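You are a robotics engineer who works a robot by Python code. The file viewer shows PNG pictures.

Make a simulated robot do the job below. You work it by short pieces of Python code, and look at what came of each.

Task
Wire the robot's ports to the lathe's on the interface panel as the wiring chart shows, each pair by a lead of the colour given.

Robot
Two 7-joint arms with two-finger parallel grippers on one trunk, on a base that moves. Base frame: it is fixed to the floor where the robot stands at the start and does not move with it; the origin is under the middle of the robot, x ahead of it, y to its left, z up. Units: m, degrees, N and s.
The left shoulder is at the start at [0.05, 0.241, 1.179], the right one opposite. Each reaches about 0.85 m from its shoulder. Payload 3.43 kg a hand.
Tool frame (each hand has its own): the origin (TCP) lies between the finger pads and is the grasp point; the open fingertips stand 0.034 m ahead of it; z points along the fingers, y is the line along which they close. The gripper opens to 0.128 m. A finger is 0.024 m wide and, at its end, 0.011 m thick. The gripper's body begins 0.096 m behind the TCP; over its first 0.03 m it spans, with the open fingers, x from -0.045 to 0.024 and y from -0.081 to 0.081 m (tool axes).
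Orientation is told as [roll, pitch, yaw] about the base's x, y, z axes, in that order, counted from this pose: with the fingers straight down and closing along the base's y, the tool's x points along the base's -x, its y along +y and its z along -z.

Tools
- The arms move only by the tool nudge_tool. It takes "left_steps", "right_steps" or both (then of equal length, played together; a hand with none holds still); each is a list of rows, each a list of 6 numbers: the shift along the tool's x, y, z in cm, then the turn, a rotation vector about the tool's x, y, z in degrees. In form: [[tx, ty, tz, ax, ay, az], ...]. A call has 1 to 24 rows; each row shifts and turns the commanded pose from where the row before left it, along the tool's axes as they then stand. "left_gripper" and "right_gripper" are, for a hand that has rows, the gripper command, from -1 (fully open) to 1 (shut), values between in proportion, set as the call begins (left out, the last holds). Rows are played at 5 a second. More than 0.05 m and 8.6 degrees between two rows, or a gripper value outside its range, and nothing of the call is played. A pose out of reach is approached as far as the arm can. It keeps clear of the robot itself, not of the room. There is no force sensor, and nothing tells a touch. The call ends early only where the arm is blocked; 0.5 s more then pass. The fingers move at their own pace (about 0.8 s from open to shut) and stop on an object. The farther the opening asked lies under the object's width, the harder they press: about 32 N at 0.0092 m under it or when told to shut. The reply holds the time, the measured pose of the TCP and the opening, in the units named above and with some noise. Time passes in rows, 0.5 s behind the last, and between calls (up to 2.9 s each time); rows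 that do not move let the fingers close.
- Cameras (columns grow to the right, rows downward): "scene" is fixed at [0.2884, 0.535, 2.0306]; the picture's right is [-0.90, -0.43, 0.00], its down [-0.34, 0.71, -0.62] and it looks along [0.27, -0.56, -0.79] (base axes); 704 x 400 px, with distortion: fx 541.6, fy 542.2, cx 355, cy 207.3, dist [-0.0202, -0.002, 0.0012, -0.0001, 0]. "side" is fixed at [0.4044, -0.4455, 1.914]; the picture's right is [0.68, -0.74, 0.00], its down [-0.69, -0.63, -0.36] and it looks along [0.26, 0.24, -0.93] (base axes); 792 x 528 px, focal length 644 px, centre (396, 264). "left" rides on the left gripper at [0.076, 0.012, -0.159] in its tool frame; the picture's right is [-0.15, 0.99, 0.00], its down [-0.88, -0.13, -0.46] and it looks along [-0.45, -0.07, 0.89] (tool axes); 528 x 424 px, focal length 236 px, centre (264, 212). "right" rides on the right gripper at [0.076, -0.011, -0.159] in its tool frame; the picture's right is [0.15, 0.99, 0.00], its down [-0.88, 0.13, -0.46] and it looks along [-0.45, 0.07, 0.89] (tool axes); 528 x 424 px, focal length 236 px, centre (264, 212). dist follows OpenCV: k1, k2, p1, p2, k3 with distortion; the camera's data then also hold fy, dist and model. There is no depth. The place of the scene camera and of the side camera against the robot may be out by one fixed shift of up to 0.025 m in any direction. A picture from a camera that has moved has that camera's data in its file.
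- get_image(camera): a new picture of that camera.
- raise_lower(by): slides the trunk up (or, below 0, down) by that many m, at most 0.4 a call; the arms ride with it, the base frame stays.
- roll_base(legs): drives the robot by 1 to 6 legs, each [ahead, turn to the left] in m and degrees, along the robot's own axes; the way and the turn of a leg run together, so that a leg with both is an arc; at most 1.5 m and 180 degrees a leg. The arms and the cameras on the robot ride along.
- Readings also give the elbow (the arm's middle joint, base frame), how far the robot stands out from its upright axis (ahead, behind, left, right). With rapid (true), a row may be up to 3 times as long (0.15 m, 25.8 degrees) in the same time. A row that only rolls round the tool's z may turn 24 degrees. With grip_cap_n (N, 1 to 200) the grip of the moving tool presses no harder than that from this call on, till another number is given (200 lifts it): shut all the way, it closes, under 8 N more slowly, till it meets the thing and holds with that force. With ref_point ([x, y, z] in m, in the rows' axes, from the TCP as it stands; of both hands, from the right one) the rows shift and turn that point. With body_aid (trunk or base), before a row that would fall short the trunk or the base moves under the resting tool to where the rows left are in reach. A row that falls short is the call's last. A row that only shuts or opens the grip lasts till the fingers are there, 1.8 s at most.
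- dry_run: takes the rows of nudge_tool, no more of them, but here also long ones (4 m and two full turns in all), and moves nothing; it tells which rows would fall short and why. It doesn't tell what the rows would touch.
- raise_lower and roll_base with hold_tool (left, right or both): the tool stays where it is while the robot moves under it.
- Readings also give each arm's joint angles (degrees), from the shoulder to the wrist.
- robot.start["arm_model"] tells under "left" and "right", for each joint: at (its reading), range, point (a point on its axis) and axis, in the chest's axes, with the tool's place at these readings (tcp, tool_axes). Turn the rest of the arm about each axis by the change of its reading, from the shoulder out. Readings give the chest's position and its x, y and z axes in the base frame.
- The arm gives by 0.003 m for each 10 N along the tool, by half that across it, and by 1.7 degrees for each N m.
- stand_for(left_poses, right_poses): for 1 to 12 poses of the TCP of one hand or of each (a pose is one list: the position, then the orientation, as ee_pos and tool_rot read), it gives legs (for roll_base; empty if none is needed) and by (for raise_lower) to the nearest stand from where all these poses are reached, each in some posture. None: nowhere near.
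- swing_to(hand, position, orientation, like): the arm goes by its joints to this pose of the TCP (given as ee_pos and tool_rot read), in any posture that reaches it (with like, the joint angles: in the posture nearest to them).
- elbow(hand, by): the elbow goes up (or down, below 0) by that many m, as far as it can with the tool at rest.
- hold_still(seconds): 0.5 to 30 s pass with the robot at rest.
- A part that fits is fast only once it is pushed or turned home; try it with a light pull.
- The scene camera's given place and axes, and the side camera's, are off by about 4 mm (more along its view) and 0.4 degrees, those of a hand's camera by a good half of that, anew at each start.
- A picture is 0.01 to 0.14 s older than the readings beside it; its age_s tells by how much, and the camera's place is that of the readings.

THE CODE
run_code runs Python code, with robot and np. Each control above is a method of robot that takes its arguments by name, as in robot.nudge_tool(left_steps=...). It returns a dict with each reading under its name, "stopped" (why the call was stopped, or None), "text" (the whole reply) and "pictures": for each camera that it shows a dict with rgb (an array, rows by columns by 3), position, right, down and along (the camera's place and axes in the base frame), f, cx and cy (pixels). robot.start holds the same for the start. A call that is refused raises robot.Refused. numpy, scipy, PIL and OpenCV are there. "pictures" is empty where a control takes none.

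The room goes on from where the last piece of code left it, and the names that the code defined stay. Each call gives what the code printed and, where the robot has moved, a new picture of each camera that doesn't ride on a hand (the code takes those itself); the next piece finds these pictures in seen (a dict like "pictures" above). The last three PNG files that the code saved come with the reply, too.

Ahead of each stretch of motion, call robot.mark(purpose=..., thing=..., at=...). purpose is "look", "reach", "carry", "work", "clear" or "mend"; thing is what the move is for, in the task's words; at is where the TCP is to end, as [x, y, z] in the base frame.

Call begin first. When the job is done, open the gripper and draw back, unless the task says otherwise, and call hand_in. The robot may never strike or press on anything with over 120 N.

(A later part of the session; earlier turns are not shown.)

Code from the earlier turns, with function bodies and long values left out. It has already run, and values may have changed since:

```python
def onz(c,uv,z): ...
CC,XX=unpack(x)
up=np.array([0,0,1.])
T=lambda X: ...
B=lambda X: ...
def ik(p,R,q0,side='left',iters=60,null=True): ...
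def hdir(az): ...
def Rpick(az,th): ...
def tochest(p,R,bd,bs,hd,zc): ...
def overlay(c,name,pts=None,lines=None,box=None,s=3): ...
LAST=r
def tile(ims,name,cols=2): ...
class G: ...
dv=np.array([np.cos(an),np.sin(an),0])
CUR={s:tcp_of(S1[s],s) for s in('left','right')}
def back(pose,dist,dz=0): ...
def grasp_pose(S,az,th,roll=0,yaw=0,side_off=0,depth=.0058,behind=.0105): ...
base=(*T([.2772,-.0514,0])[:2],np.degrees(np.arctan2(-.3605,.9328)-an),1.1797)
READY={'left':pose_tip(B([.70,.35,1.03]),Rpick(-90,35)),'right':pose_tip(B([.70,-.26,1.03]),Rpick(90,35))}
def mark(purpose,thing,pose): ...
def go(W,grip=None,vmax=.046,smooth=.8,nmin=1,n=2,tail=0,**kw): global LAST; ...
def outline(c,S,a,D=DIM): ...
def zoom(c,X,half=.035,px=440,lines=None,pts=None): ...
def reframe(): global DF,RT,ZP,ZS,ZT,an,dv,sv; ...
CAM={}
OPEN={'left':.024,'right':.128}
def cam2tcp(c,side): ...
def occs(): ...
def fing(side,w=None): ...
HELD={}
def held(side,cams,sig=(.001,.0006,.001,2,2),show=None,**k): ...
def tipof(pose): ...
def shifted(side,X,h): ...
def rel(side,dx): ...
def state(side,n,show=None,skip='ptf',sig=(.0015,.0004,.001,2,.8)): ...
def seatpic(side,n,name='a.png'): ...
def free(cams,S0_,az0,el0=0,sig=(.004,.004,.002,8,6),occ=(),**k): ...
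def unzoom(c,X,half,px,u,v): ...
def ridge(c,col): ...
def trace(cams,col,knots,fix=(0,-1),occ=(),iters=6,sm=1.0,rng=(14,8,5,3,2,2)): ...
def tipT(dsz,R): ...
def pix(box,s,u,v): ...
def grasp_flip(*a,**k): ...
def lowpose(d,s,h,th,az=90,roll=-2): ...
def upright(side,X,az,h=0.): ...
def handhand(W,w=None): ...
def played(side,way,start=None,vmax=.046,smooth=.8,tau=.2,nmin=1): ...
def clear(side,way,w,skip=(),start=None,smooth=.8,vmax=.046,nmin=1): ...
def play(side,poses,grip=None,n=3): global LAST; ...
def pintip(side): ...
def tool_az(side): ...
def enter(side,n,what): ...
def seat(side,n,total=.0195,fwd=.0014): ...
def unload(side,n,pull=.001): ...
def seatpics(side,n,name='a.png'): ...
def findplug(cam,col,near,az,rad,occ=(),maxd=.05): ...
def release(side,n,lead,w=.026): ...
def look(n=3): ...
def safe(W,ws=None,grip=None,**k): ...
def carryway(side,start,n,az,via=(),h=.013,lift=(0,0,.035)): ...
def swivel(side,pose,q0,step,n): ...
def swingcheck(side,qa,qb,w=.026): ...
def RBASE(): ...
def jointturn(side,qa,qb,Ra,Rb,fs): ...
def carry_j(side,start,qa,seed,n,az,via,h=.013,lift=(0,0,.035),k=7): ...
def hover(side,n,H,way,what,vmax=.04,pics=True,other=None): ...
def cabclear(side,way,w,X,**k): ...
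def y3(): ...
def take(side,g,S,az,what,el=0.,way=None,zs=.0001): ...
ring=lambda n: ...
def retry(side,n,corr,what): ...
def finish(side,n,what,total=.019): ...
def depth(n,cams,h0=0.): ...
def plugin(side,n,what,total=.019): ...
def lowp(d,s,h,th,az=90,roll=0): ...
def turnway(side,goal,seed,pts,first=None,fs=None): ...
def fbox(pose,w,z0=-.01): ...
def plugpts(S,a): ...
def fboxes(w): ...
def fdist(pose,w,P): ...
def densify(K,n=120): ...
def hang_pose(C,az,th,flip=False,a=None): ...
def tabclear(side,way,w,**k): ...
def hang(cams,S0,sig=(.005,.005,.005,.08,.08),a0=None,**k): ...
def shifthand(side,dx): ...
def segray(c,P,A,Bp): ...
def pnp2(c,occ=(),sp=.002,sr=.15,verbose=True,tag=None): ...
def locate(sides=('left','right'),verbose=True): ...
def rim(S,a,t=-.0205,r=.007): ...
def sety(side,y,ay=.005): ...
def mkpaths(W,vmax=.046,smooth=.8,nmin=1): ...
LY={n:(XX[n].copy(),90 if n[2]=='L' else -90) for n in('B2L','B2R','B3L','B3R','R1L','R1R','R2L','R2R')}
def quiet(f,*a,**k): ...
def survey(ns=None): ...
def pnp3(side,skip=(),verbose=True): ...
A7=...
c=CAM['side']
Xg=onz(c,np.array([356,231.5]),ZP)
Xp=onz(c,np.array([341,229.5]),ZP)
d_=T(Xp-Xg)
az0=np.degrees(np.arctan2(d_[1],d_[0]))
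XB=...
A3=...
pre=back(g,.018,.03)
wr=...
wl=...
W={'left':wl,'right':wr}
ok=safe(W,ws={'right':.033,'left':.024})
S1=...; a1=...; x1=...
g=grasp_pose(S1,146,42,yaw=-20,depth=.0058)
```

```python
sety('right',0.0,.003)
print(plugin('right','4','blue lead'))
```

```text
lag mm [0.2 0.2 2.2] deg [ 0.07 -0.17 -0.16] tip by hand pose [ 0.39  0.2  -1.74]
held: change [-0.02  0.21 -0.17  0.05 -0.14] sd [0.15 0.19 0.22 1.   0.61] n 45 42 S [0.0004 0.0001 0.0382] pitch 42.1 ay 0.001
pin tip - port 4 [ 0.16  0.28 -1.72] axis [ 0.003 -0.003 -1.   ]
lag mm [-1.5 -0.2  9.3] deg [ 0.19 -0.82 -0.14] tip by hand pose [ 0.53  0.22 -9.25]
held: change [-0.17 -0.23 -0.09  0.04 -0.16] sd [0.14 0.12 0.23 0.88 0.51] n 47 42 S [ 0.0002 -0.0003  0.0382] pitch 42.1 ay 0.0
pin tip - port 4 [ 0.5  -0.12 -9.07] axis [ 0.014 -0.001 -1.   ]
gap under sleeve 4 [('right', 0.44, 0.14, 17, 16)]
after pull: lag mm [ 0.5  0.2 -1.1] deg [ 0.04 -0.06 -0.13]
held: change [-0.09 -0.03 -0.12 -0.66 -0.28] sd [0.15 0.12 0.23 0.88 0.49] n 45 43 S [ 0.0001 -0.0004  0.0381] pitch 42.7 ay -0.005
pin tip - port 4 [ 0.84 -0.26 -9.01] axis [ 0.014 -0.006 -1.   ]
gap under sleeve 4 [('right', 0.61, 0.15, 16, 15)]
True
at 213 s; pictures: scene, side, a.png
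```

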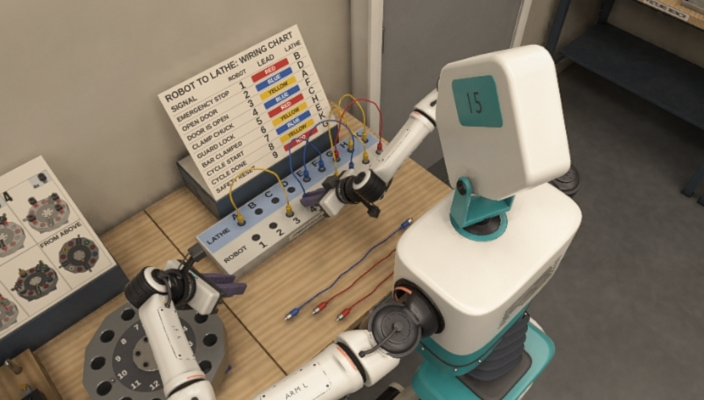

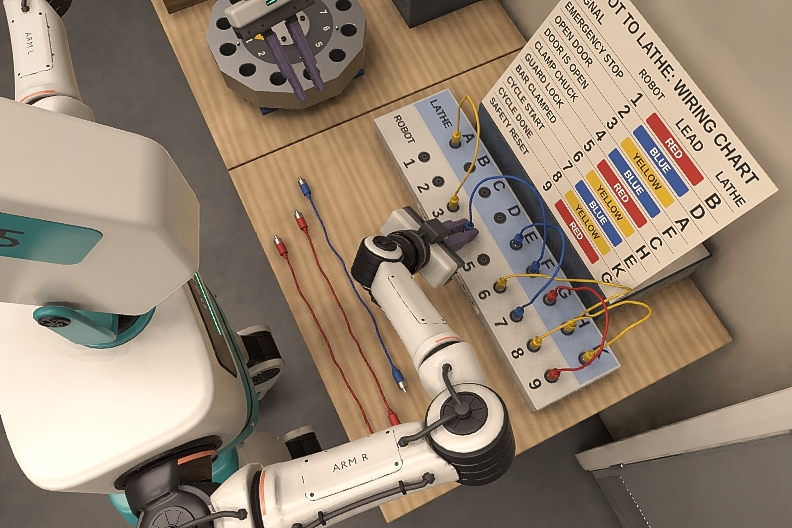

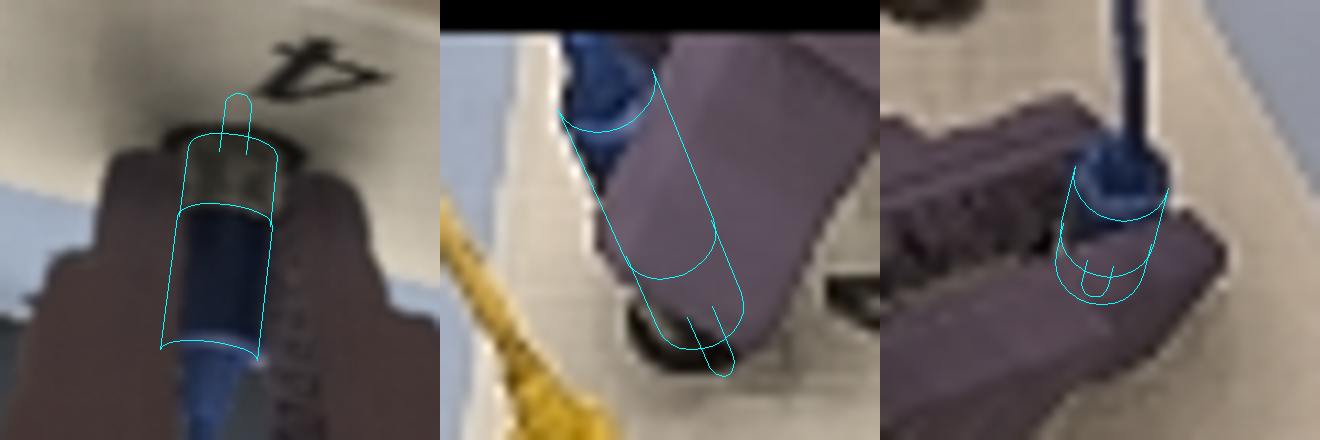

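```python
release('right','4','B2',w=.026); depth('4',['right','left'])
S1,az1=LY['B3L']; g=grasp_pose(S1,az1,45,depth=.0058); pre=back(g,.018,.028)
w=turnway('right',pre,np.array([70,0,-85,85,-100,45,-15.]),[(.745,.115,.965),(.67,.21,.945)],first=back(CUR['right'],.045,.008),fs=[.3,.72])
if safe({'right':w}):
    mark('reach','blue lead',g); r=go({'right':w},n=3); locate(); look(); survey(); pnp3('right')
    S1,a1,x1=free([CAM['right']],S1,az1,0,sig=(.003,.003,.0001,5,.3),occ=occs())
    A4=trace([CAM['side'],CAM['scene'],CAM['left']],'b',[T(XX['4'])+[0,0,.052],[.842,.092,.98],[.852,.098,1.035],[.878,.07,1.075],[.90,.015,1.05],[.905,-.022,.99],T(XX['F'])+[0,0,.052]],occ=occs(),rng=(8,5,3,2,2)); print(np.round(A4[::7],3))
    A3t=trace([CAM['side'],CAM['scene'],CAM['left']],'y',A3[np.linspace(0,119,7).astype(int)],occ=occs(),rng=(10,6,4,3,2,2)); print(np.round(A3t[::7],3))
    tile([zoom(CAM[k],B([.88,.12,.98]),.17,660,lines=[list(B(A4)),list(B(A3t))]) for k in('side','scene','left')]+[zoom(CAM['right'],S1,.08,660,lines=outline(CAM['right'],S1,a1)+fing('right'))],'a.png',2)
```

```text
t 214.0 open 0.0254 None
gap under sleeve 4 [('right', 0.42, 0.16, 27, 27), ('left', 0.24, 2.99, 4, 4)]
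right target joints [  71.    4.  -90.   99. -114.   47.    7.] 0.0
clear mm {'panel': (6.9, 0.0, 'finger'), 'plug4': (5.1, 1.2, 'finger')}
hand to hand 124
rows 19 every row is in reach
right rows 19 t 218.3 err mm [ 1.5 -0.5 -0.4] deg [-0.03 -0.04  0.33] open 0.0254 q [  67.    4.  -86.   98. -116.   50.    4.]
["right joints allow a turn about the tool's z of: [190.0, -270.0]"]
pnp2 1234ABCD shift [ 0.56  0.14 -0.42] [-0.04  0.02 -0.06] sd [0.6  0.34 0.72] rbias px 0.06 half height mm 0.09 rms px 0.16 223 / 223
pnp2 1 shift [-0.15 -0.07  0.04] [ 0.01 -0.01 -0.  ] sd [1.14 0.63 1.04] rbias px -0.13 half height mm 0.02 rms px 0.07 32 / 32
B3L [ 0.6248  0.3142 89.8805] 68 66 | B3R [  0.6249  -0.0926 -88.4325] 46 35 | R1L [ 0.5921  0.2536 88.9788] 44 44 | R2L [ 0.5396  0.2237 91.933 ] 88 84 | 
pnp3: too few
plug [ 0.6253  0.3137  0.8462 87.7259  0.0246] n 44 41 sd [0.0001 0.0001 0.0001 0.5079 0.2947]
length 0.364 seen [70, 31, 0]
[[ 0.842  0.085  0.935]
 [ 0.843  0.095  0.979]
 [ 0.852  0.103  1.008]
 [ 0.867  0.096  1.038]
 [ 0.883  0.07   1.072]
 [ 0.893  0.046  1.084]
 [ 0.897  0.032  1.072]
 [ 0.901  0.017  1.063]
 [ 0.905  0.001  1.05 ]
 [ 0.908 -0.015  1.01 ]]
length 0.336 seen [54, 1, 31]
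[[0.842 0.138 0.933]
 [0.851 0.136 0.967]
 [0.864 0.139 0.999]
 [0.876 0.148 1.029]
 [0.884 0.163 1.055]
 [0.892 0.187 1.067]
 [0.903 0.22  1.055]
 [0.91  0.246 1.028]
 [0.91  0.256 0.996]
 [0.907 0.256 0.962]]
at 218 s; pictures: scene, side, a.png
```

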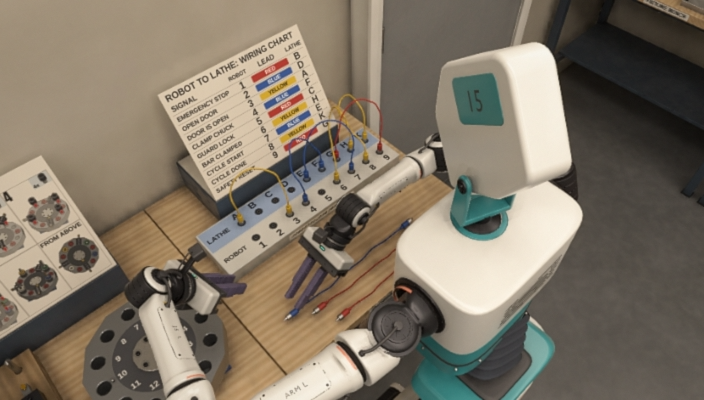

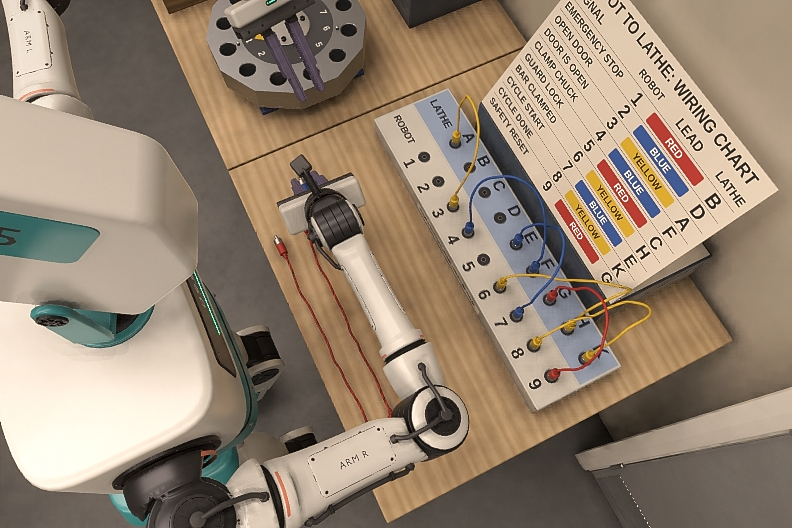

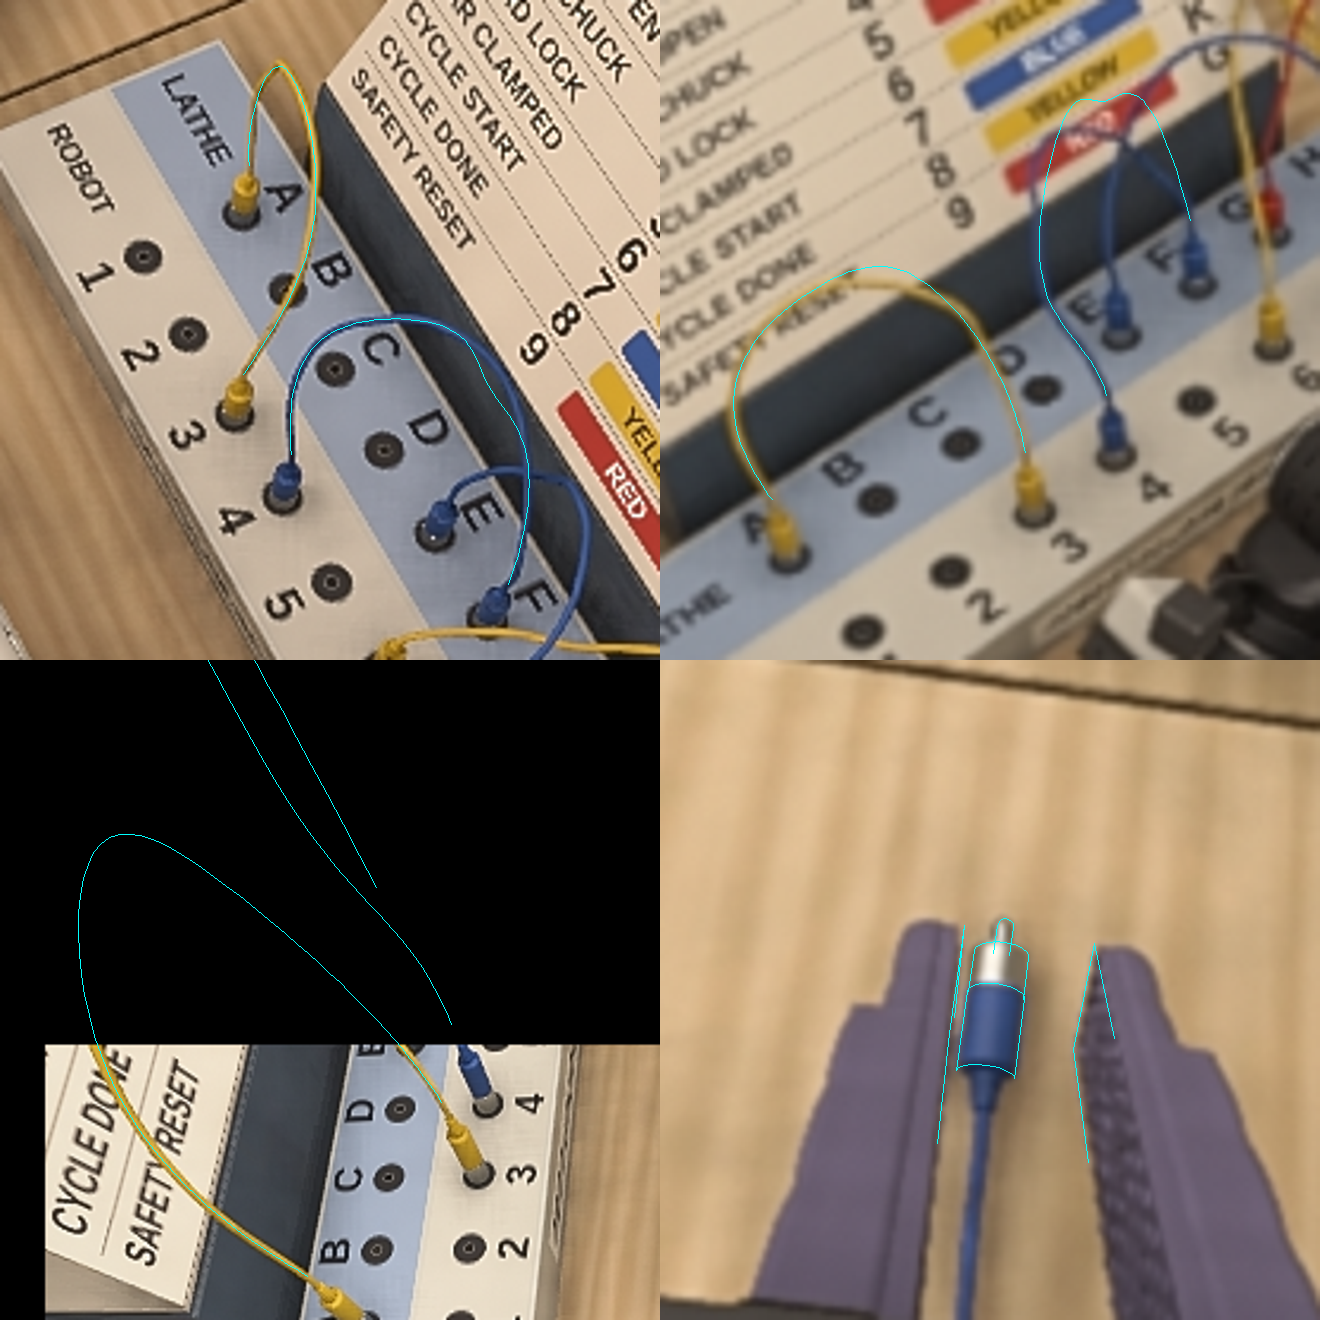

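```python
A3=A3t; shifthand('right',up*.0008); S1,a1,x1=free([CAM['right']],S1,88.5,0,sig=(.003,.003,.0001,5,.3),occ=occs())
g=grasp_pose(S1,88.7,45,depth=.0056); o=clear('right',[g],OPEN['right'],vmax=.014,smooth=.1)
if take('right',g,S1,88.7,'blue lead'):
    LY.pop('B3L'); qa=np.array(LAST['right_joint angles']); sety('right',.0002,.005)
    w=carry_j('right',CUR['right'],qa,np.array([100,-5,-115,82,-128,50,-95.]),'2',22,via=[(.66,.27,.93),(.725,.22,.97),(.79,.185,.97)],h=.014,lift=(.002,-.004,.035),k=7)
    for p in w:
        S_,a_=HELD['right']; tail=T(p[0]+p[1]@(S_-a_*.03)); print(np.round(T(tipof(p)),3),'dist',round(np.linalg.norm(tail-[.625,-.063,.846]),3))
    cabclear('right',w,.0136,A3); cabclear('right',w,.0136,A4)
    print(hover('right','2',w[-1],w,'blue lead'))
```

```text
plug [ 0.6253  0.3141  0.8462 87.6837  0.0338] n 44 40 sd [0.0001 0.0001 0.0001 0.4838 0.2953]
clear mm {'table': (1.0, 9.0, 'finger')}
right rows 5 t 219.5 err mm [-0.4  1.2 -0.2] deg [ 0.03 -0.16  0.26] open 0.0254 q [  64.    2.  -89.   93. -118.   46.    3.]
["right joints allow a turn about the tool's z of: [200.0, -270.0]"]
vis err [-0.4  1.2 -0.2] [ 0.03 -0.16  0.26] 0
plug [ 0.6252  0.3146  0.8461 87.7063 -0.0212] n 44 35 sd [0.0001 0.0001 0.0001 0.468  0.2953]
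plug in tool [ 0.0002 -0.0001  0.0378] depth mm 5.6
t 220.2 open 0.0136 None
held: change [ 0.08 -0.43  0.05  0.04 -0.34] sd [0.21 0.12 0.39 0.64 0.34] n 31 26 S [ 0.0003 -0.0005  0.0379] pitch 45.0 ay -0.006
target joints [ 101.   -3. -114.   89. -128.   56.  -88.] 0.0
[0.627 0.308 0.884] dist 0.345
[0.649 0.282 0.915] dist 0.328
[0.677 0.257 0.941] dist 0.319
[0.71  0.231 0.961] dist 0.318
[0.747 0.208 0.97 ] dist 0.323
[0.788 0.186 0.97 ] dist 0.331
[0.828 0.189 0.949] dist 0.35
[0.839 0.193 0.921] dist 0.352
cable clear [147 146 145 144 144 146 148 149 148 150 144 128 112  96  80  65  51  42  37  34]
cable clear [157 151 148 147 148 150 152 156 160 160 156 149 135 120 104  90  78  70  68  53]
clear mm {'table': (1.0, 0.0, 'finger'), 'panel': (14.0, 23.0, 'pin')}
hand to hand 109
rows 19 every row is in reach
right rows 19 t 224.5 err mm [-0.9  2.1 -1.6] deg [-0.03  0.22 -0.2 ] open 0.0136 q [ 100.   -3. -113.   89. -129.   58.  -89.]
["right joints allow a turn about the tool's z of: [300.0, -100.0]"]
pnp2 12ABCD shift [ 0.32  0.08 -0.43] [-0.04  0.   -0.03] sd [0.65 0.39 0.85] rbias px 0.08 half height mm 0.08 rms px 0.17 168 / 173
pnp2 12345BCDE shift [-0.26 -0.18 -0.45] [ 0.03 -0.13  0.03] sd [0.16 0.3  0.21] rbias px -0.07 half height mm -0.11 rms px 0.16 194 / 206
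vis err [-3.5  0.7 -1.8]
held: change [0.32 0.02 1.37 0.47 0.45] sd [0.16 0.19 0.22 0.93 0.53] n 54 45 S [-0.0004  0.0002  0.0391] pitch 44.5 ay 0.013
tip [-2.68  1.21 11.8 ] axis [-0.013  0.004 -1.   ]
True
at 226 s; pictures: scene, side, a.png, b.png
```

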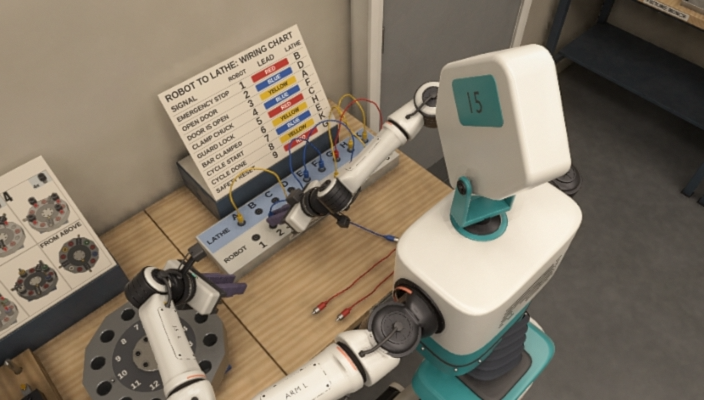

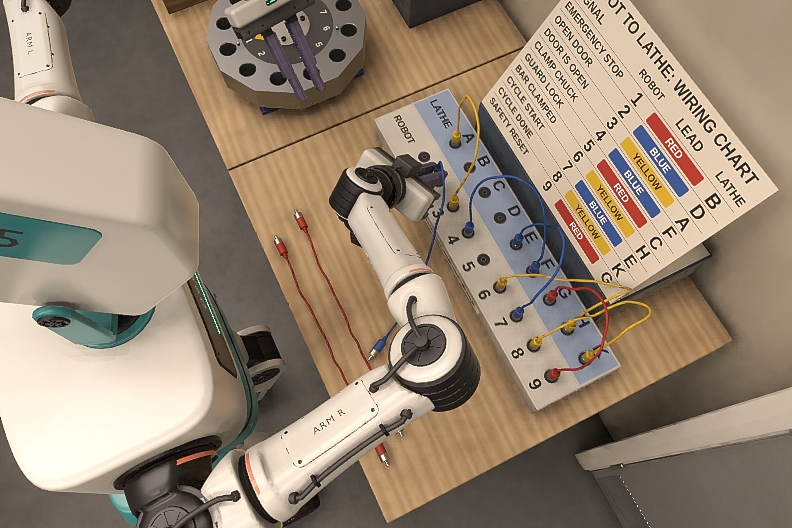

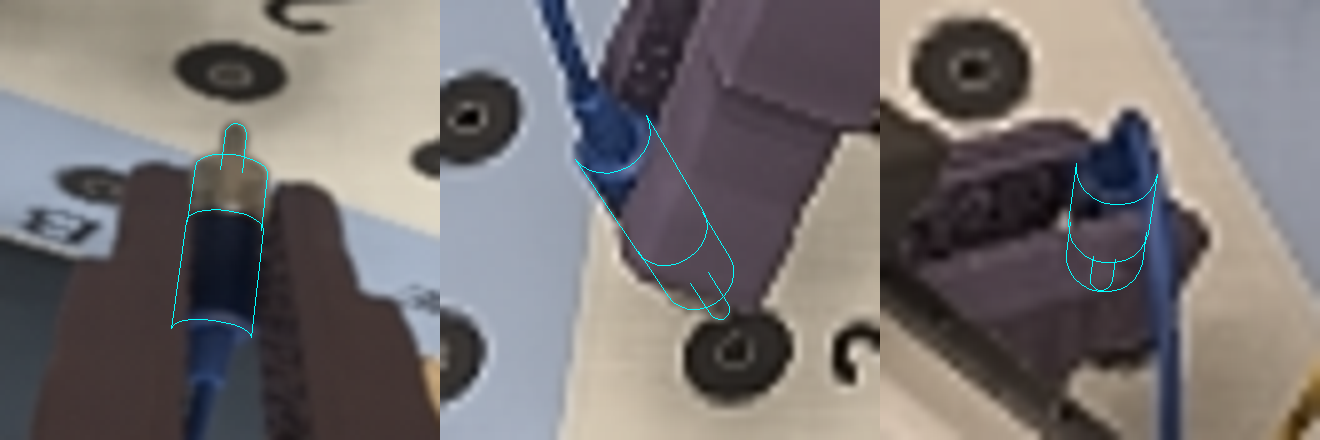

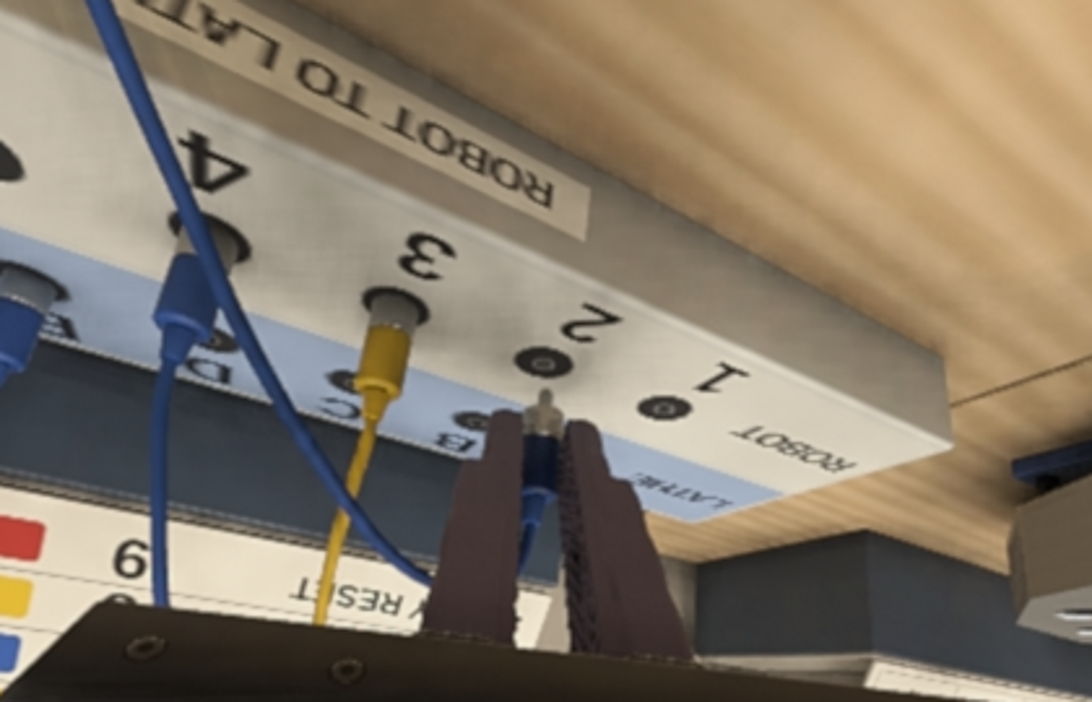

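```python
sety('right',.0004,.006)
print(plugin('right','2','blue lead'))
```

```text
lag mm [ 0.  -0.   2.2] deg [ 0.12 -0.11  0.03] tip by hand pose [ 0.13  0.11 -1.74]
held: change [-0.07 -0.42 -0.04 -0.09 -0.01] sd [0.16 0.15 0.23 1.27 0.6 ] n 48 43 S [-0.0005 -0.0001  0.039 ] pitch 44.6 ay 0.006
pin tip - port 2 [ 0.29 -0.28 -1.67] axis [-0.007 -0.    -1.   ]
lag mm [-1.8 -0.5  9.3] deg [ 0.25 -0.79  0.03] tip by hand pose [ 0.18  0.24 -9.25]
held: change [-0.06 -0.44  0.05 -0.38 -0.57] sd [0.17 0.13 0.22 0.95 0.53] n 43 37 S [-0.0006 -0.0003  0.0391] pitch 44.9 ay -0.004
pin tip - port 2 [ 0.7  -0.36 -9.18] axis [ 0.013 -0.005 -1.   ]
gap under sleeve 2 [('right', 0.48, 0.19, 13, 9)]
after pull: lag mm [ 0.1  0.1 -1. ] deg [ 0.1  -0.12  0.09]
held: change [-0.15 -0.   -0.11 -0.07 -0.32] sd [0.17 0.12 0.22 0.94 0.5 ] n 39 37 S [-0.0006 -0.0003  0.0389] pitch 45.0 ay -0.01
pin tip - port 2 [ 0.68 -0.59 -8.99] axis [ 0.004 -0.012 -1.   ]
gap under sleeve 2 [('right', 0.71, 0.19, 12, 9)]
True
at 228 s; pictures: scene, side, a.png
```

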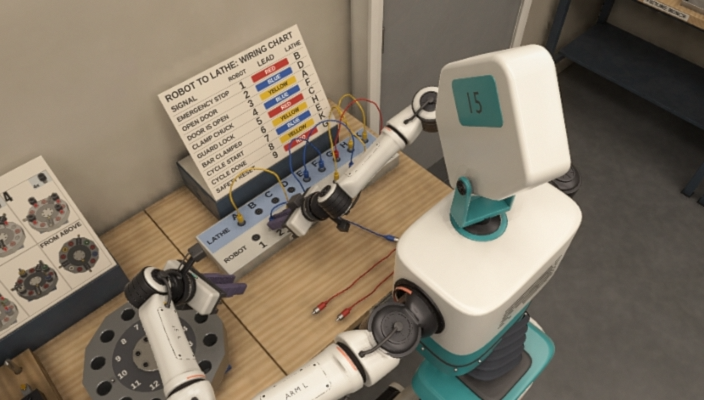

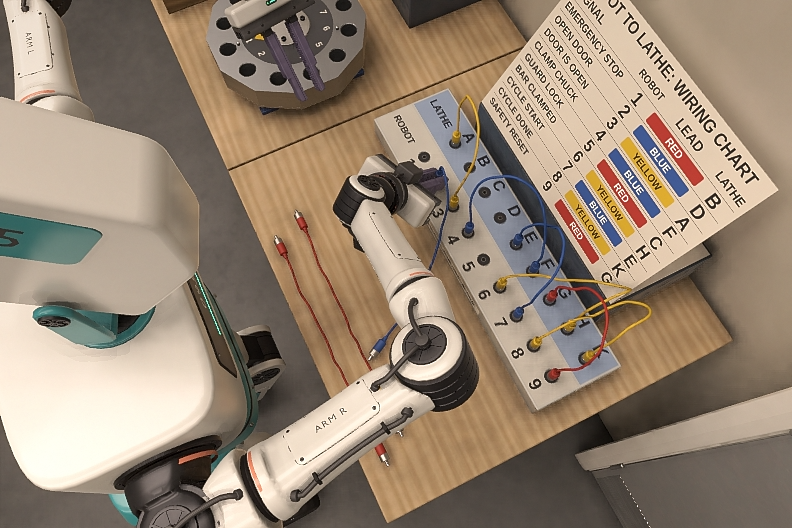

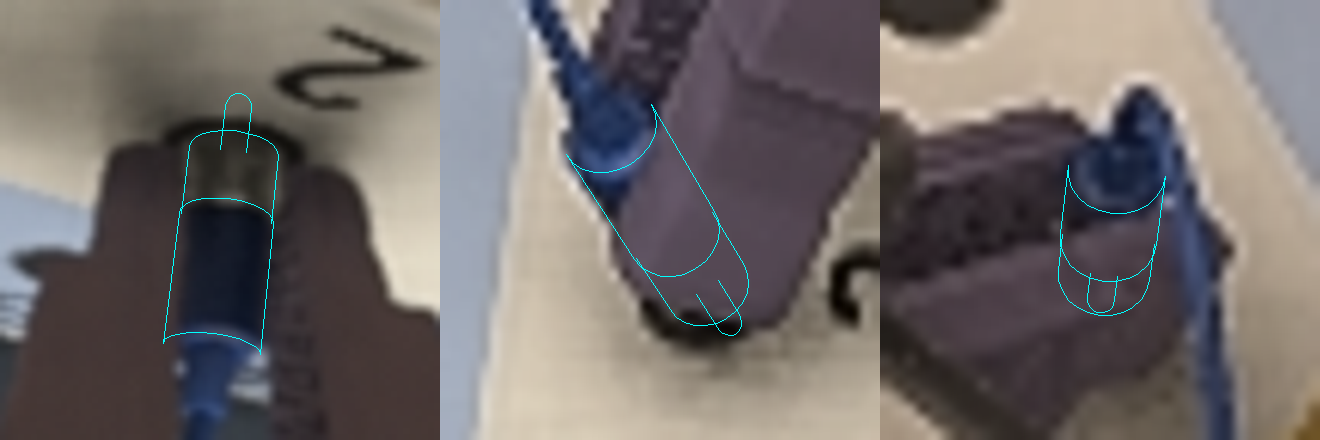

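```python
release('right','2','B3',w=.026); depth('2',['right']); look(8)
c=CAM['side']; Xg=onz(c,np.array([379.5,345.5]),ZP); Xp=onz(c,np.array([368,359.5]),ZP); d_=T(Xp-Xg); az0=np.degrees(np.arctan2(d_[1],d_[0]))
S1,a1,x1=free([CAM['side']],Xg+hdir(az0)*.0105,az0,0,sig=(.004,.004,.0002,10,1),occ=occs()); LY['B3R']=(S1,x1[3])
XB=densify(np.array([T(XX['2'])+[0,0,.052],[.838,.18,.962],[.815,.145,.965],[.78,.105,.935],[.74,.065,.89],[.70,.03,.86],T(S1-a1*.03)]))
g=grasp_pose(S1,x1[3],42,yaw=21,depth=.0058); pre=back(g,.018,.03)
wl=turnway('left',pre,np.array([75,10,-85,70,-75,70,-60.]),[(.665,.27,1.0),(.645,.15,.985),(.64,.05,.95)],fs=[.25,.55,.85])
wr=turnway('right',READY['right'],np.array([80,80,-80,100,-56,80,-70.]),[(.765,.15,1.0),(.72,.02,1.02),(.70,-.15,1.02)],first=back(CUR['right'],.06,.012),fs=[.08,.36,.72])
W={'left':wl,'right':wr}; DELAY={'left':7}; ok=safe(W,ws={'left':.033,'right':.026}); DELAY={}
for nm,A_ in(('own',XB),('3A',A3),('4F',A4)): print(nm); cabclear('left',wl+[g],.033,A_); cabclear('right',wr,.026,A_)
tile([zoom(CAM[k],B([.74,.08,.9]),.2,660,lines=[list(B(XB))]+outline(CAM[k],S1,a1)+fbox(g,.033)) for k in('side','scene')],'a.png',2)
```

```text
t 229.3 open 0.0257 None
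gap under sleeve 2 [('right', 0.43, 0.17, 27, 25)]
plug [   0.6107   -0.0267    0.8462 -150.8259   -0.1227] n 44 43 sd [0.0002 0.0002 0.0002 0.8454 0.9622]
left target joints [ 72.  22. -82.  91. -69.  73. -67.] 0.0
right target joints [ 83.  87. -77.  97. -54.  82. -71.] 0.0
clear mm {}
clear mm {'panel': (7.4, 0.0, 'finger'), 'plug3': (18.9, 1.4, 'finger'), 'plug2': (4.3, 1.0, 'finger')}
hand to hand 147
rows 20 every row is in reach
own
cable clear [232 215 200 187 176 166 155 145 136 126 115 105  94  84  78  65  51  36  20  13]
cable clear [  7   7   6  35  57  72  81  92 105 120 136 153 172 190 204 219 238 261 287 316]
3A
cable clear [225 217 213 212 205 192 179 169 159 149 137 124 112 103  99  98 101 107 113 118]
cable clear [ 23  26  40  65  87 100 109 124 142 162 184 205 227 251 276 304 338 375 413 453]
4F
cable clear [308 287 267 249 232 216 203 192 184 170 152 131 109  93  84  76  73  73  77  81]
cable clear [ 43  64  65  64  73  84  92  99 111 128 147 168 177 190 206 222 243 270 300 333]
at 229 s; pictures: scene, side, a.png
```

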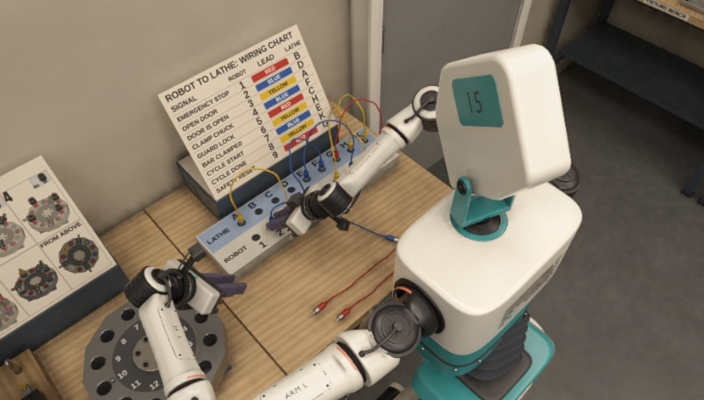

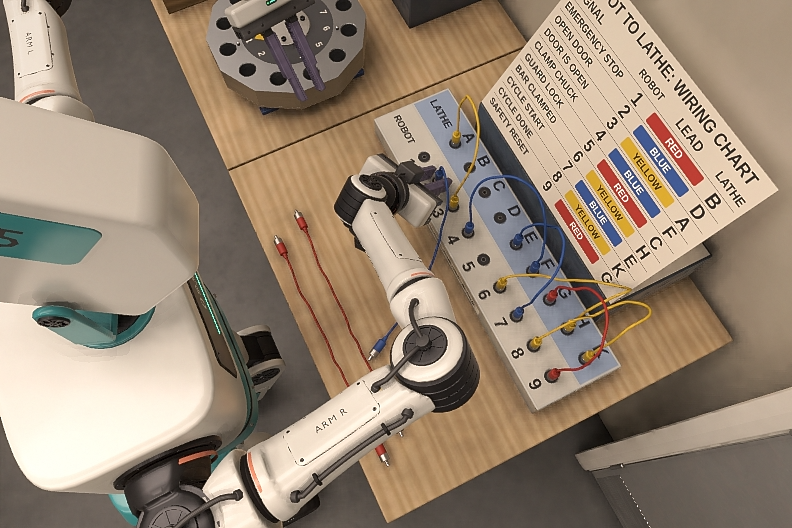

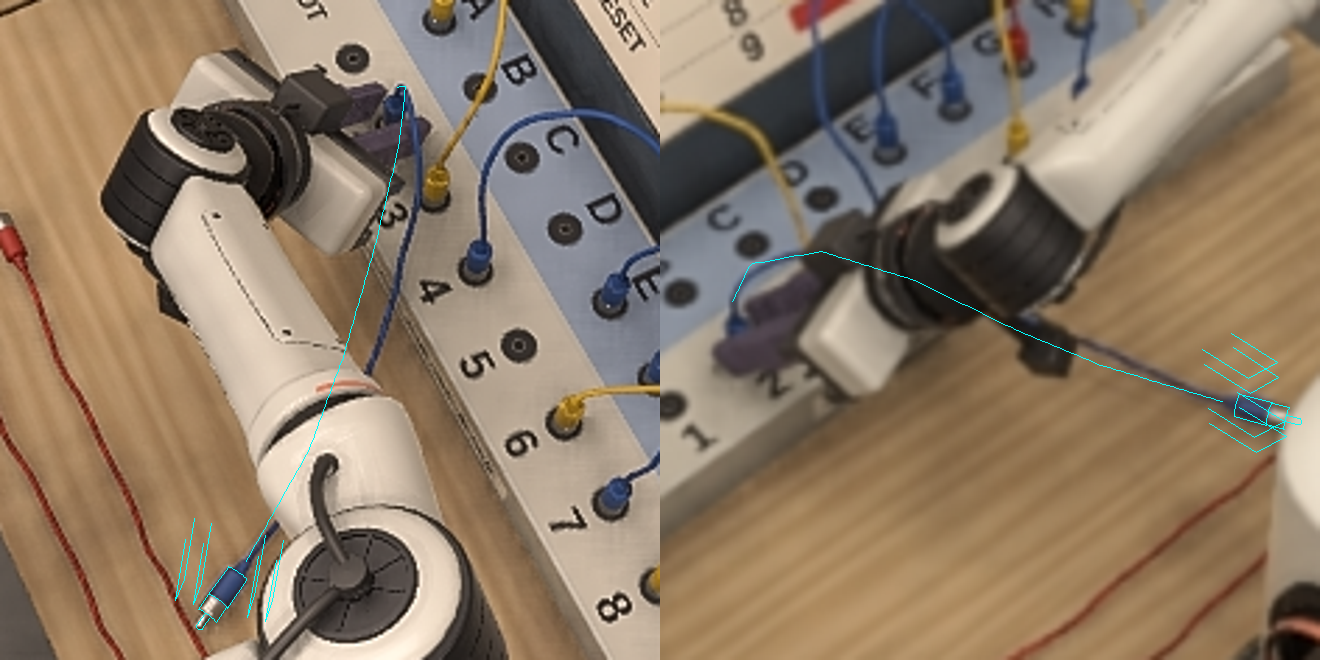

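```python
g=grasp_pose(S1,x1[3],42,yaw=17,depth=.0058); pre=back(g,.018,.03)
wl=turnway('left',pre,np.array([75,10,-85,70,-75,70,-60.]),[(.665,.27,1.0),(.645,.15,.985),(.64,.05,.95)],fs=[.25,.55,.85])
wr=turnway('right',READY['right'],np.array([80,80,-80,100,-56,80,-70.]),[(.762,.155,1.005),(.72,.02,1.02),(.70,-.15,1.02)],first=back(CUR['right'],.068,.012),fs=[.08,.36,.72])
W={'left':wl,'right':wr}; DELAY={'left':7}; ok=safe(W,ws={'left':.031,'right':.026})
if ok:
    mark('reach','blue lead',g); r=go(W,grip={'left':.031},n=3); OPEN['left']=r['left_opening']; locate(); look(); survey(); pnp3('left')
    S1,a1,x1=free([CAM['left']],LY['B3R'][0],LY['B3R'][1],0,sig=(.003,.003,.0001,5,.3),occ=occs())
    overlay(CAM['left'],'a.png',None,outline(CAM['left'],S1,a1)+fing('left')+fbox(g,.031),None,2)
DELAY={}
```

```text
left target joints [ 72.  20. -81.  88. -68.  76. -72.] 0.0
right target joints [ 83.  87. -77.  97. -54.  82. -71.] 0.0
clear mm {}
clear mm {'panel': (7.4, 0.0, 'finger'), 'plug3': (19.1, 1.4, 'finger'), 'plug2': (4.3, 1.0, 'finger')}
hand to hand 147
rows 20 every row is in reach
left rows 20 t 233.7 err mm [0.5 1.7 1. ] deg [-0.08  0.05  0.15] open 0.0309 q [  89.   19. -104.   88.  -48.   62.  -81.]
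right rows 20 t 233.7 err mm [1.7 2.4 0.5] deg [-0.05 -0.42  0.09] open 0.0257 q [ 96.  87. -91.  98. -54.  81. -71.]
["left joints allow a turn about the tool's z of: [100.0, -290.0]", "right joints allow a turn about the tool's z of: [240.0, -100.0]"]
pnp2 8 shift [-0.1   0.24 -0.7 ] [0.02 0.01 0.  ] sd [0.74 1.16 1.05] rbias px 0.13 half height mm 0.5 rms px 0.16 15 / 16
pnp2 56789EFGHK shift [ 0.2  -0.73  0.35] [0.01 0.03 0.02] sd [0.47 0.44 0.62] rbias px -0.15 half height mm -0.01 rms px 0.12 219 / 221
B3R [   0.6107   -0.0267 -151.4128] 75 69 | R1L [ 0.5923  0.2544 88.4521] 44 44 | R1R [  0.5885  -0.1524 -87.5342] 44 42 | R2L [ 0.5394  0.2239 93.2574] 60 46 | R2R [  0.5487  -0.1827 -86.9986] 64 51 | 
pnp3 ['B3R', 'R1R', 'R2R'] shift [ 0.72 -0.14 -0.45] [ 0.   -0.02 -0.02] rms 0.33 sd [0.73 0.72 1.05]
plug [   0.6106   -0.0267    0.8462 -150.9454   -0.0493] n 44 40 sd [0.0002 0.0001 0.0001 0.4978 0.2969]
at 234 s; pictures: scene, side, a.png
```

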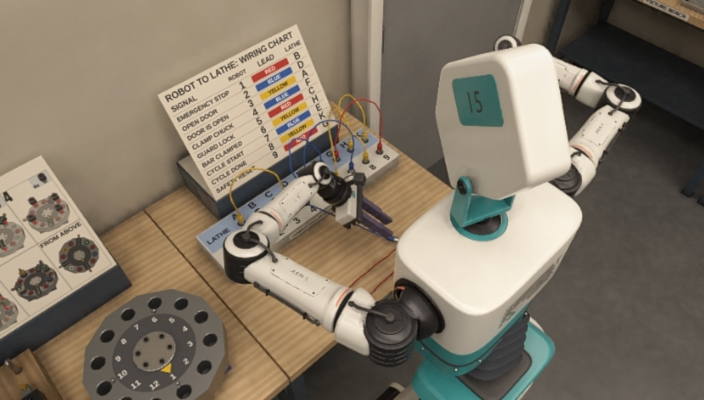

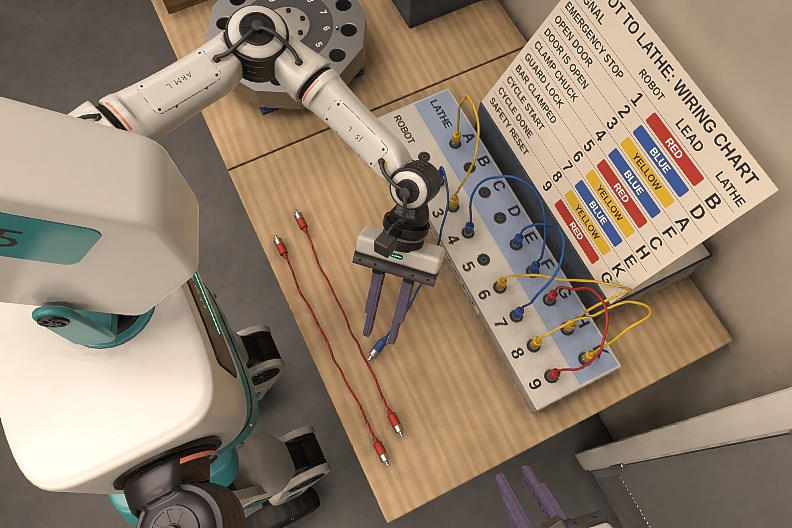

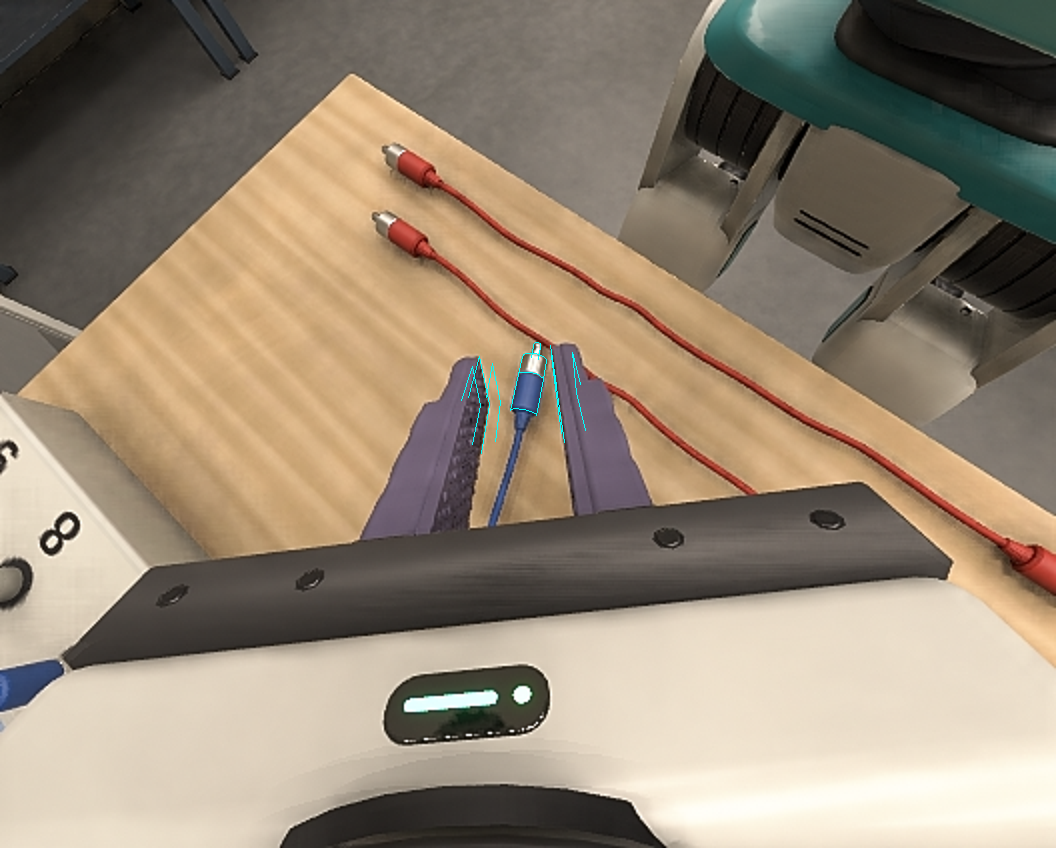

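```python
g=grasp_pose(S1,-151,42,yaw=17,depth=.0060); o=clear('left',[g],OPEN['left'],vmax=.014,smooth=.1)
def seated(n): return np.r_[plugpts(XX[n]+up*.011,-up+dv*1e-4)]
if take('left',g,S1,-151,'blue lead'):
    LY.pop('B3R'); qa=np.array(LAST['left_joint angles']); sety('left',-.00025,.001)
    H=upright('left',XX['D'],-27,.014); qb,e,m=ik(*tochest(*H,*base),np.array([100,20,-115,95,-128,45,-110.]),'left',null=False); print(np.round(qb),e)
    pts=[T(tipof(CUR['left']))+[.004,.006,.035],(.655,.035,.935),(.705,.105,.975),(.765,.145,.98),(.805,.135,.972),(.845,.115,.962),(.882,.094,.948)]; fs=[.03,.28,.58,.88,.99,1,1]
    w=[tipT(p,R) for p,R in zip(pts,jointturn('left',qa,qb,CUR['left'][1],H[1],fs))]+[H]
    ok=safe({'left':w},vmax=.035); cabclear('left',w,.0136,A3); cabclear('left',w,.0136,A4)
    Hs=upright('left',XX['D'],-27,-.0095)
    for n in('3','4','E'): print(n,[round(fdist(Hs,w_,seated(n))*1e3,1) for w_ in(.0136,.022)])
```

```text
clear mm {'table': (0.7, 9.0, 'finger')}
left rows 5 t 235.2 err mm [-0.5  0.8 -0.2] deg [ 0.01 -0.02  0.4 ] open 0.0309 q [  84.   17. -106.   86.  -50.   58.  -82.]
["left joints allow a turn about the tool's z of: [100.0, -290.0]"]
vis err [-0.5  0.8 -0.2] [ 0.01 -0.02  0.4 ] 0
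plug [   0.6093   -0.0269    0.8462 -151.439    -0.0795] n 44 44 sd [0.0001 0.0001 0.0001 0.415  0.2935]
plug in tool [0.0008 0.0039 0.037 ] depth mm 6.0
t 235.9 open 0.0135 None
held: change [ 0.03  0.15  0.03 -0.26  0.18] sd [0.21 0.15 0.39 0.61 0.41] n 29 21 S [0.0011 0.0002 0.0374] pitch 42.3 ay 0.003
[  99.   29. -115.  100. -135.   40. -107.] 1.9822422207316314e-16
clear mm {'table': (0.7, 0.0, 'finger'), 'panel': (14.0, 23.0, 'pin'), 'plug4': (12.8, 17.8, 'finger')}
hand to hand 260
rows 19 every row is in reach
cable clear [123 127 135 145 155 159 164 164 149 135 122 109  96  84  68  46  17   3   0   1]
cable clear [ 84  90 101 113 123 133 140 147 136 125 115 105  95  86  73  52  24   2  -5  -6]
3 [np.float64(20.3), np.float64(20.3)]
4 [np.float64(5.8), np.float64(3.6)]
E [np.float64(30.4), np.float64(26.9)]
at 236 s; pictures: scene, side, a.png
```

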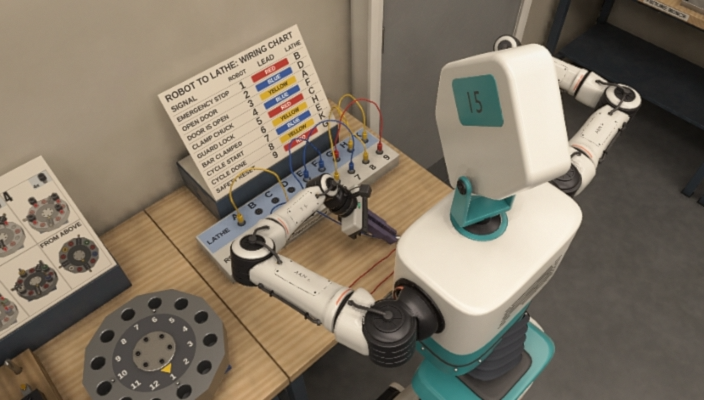

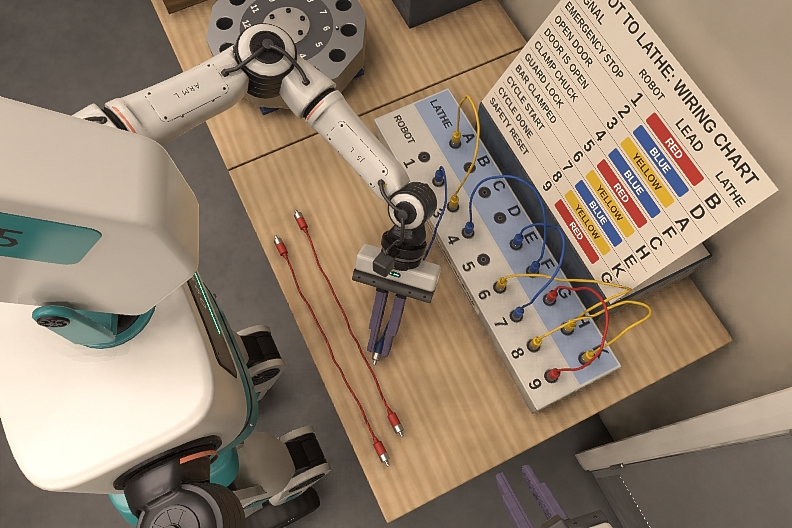

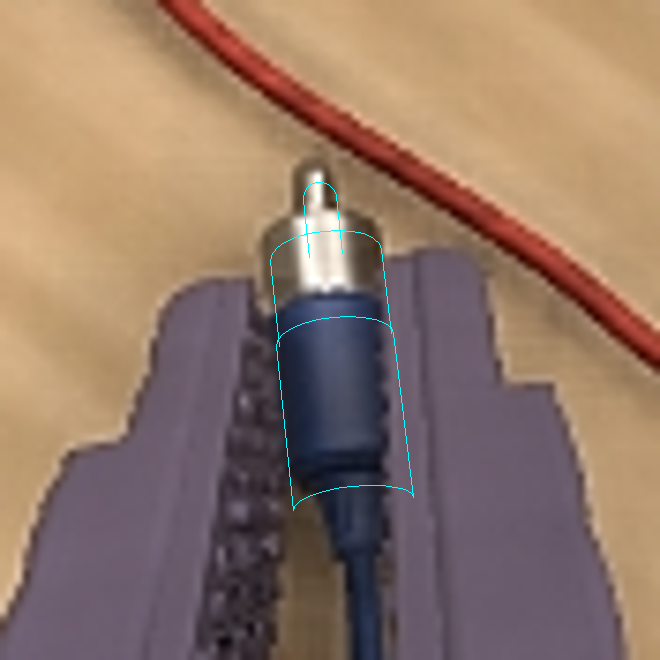

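```python
S_,a_=HELD['left']; HELD['left']=(S_+a_*.003,a_); keep=CUR['left']; CUR['left']=cam2tcp(CAM['left'],'left')
held('left',[CAM['left']],sig=(.0015,.0004,.0004,.7,.5),show='c.png'); CUR['left']=keep; sety('left',-.00025,.001)
H=upright('left',XX['D'],-27,.014)
w=[tipT(p,R) for p,R in zip(pts,jointturn('left',qa,qb,CUR['left'][1],H[1],fs))]+[H]
print(hover('left','D',H,w,'blue lead',vmax=.035))
```

```text
held: change [ 0.36 -0.34  0.02 -0.14 -0.57] sd [0.22 0.2  0.39 0.62 0.42] n 31 28 S [ 0.0036 -0.0007  0.0397] pitch 42.5 ay -0.009
clear mm {'table': (0.7, 0.0, 'finger'), 'panel': (14.0, 23.0, 'pin'), 'plug3': (19.0, 16.4, 'pin'), 'plug4': (13.7, 17.8, 'finger')}
hand to hand 260
rows 19 every row is in reach
left rows 19 t 240.2 err mm [-1.7 -0.8 -0. ] deg [0.15 0.04 0.25] open 0.0134 q [ 103.   27. -120.  100. -134.   38. -104.]
["left joints allow a turn about the tool's z of: [100.0, -340.0]"]
pnp2 2345678ABCDEFG shift [-0.04 -0.19 -0.07] [ 0.03 -0.03  0.02] sd [0.14 0.09 0.17] rbias px 0.21 half height mm -0.07 rms px 0.17 284 / 292
pnp2 56789EFGHK shift [-0.45 -0.14  0.67] [-0.03  0.05 -0.08] sd [0.47 0.44 0.62] rbias px -0.16 half height mm 0.02 rms px 0.11 219 / 221
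vis err [-1.8  0.  -1.1]
held: change [-0.01  0.24  0.35  0.75  0.24] sd [0.18 0.2  0.34 0.98 0.65] n 48 38 S [0.0034 0.     0.0398] pitch 41.7 ay 0.005
tip [-1.68  0.74 12.88] axis [-0.01   0.014 -1.   ]
True
at 240 s; pictures: scene, side, c.png, a.png, b.png
```

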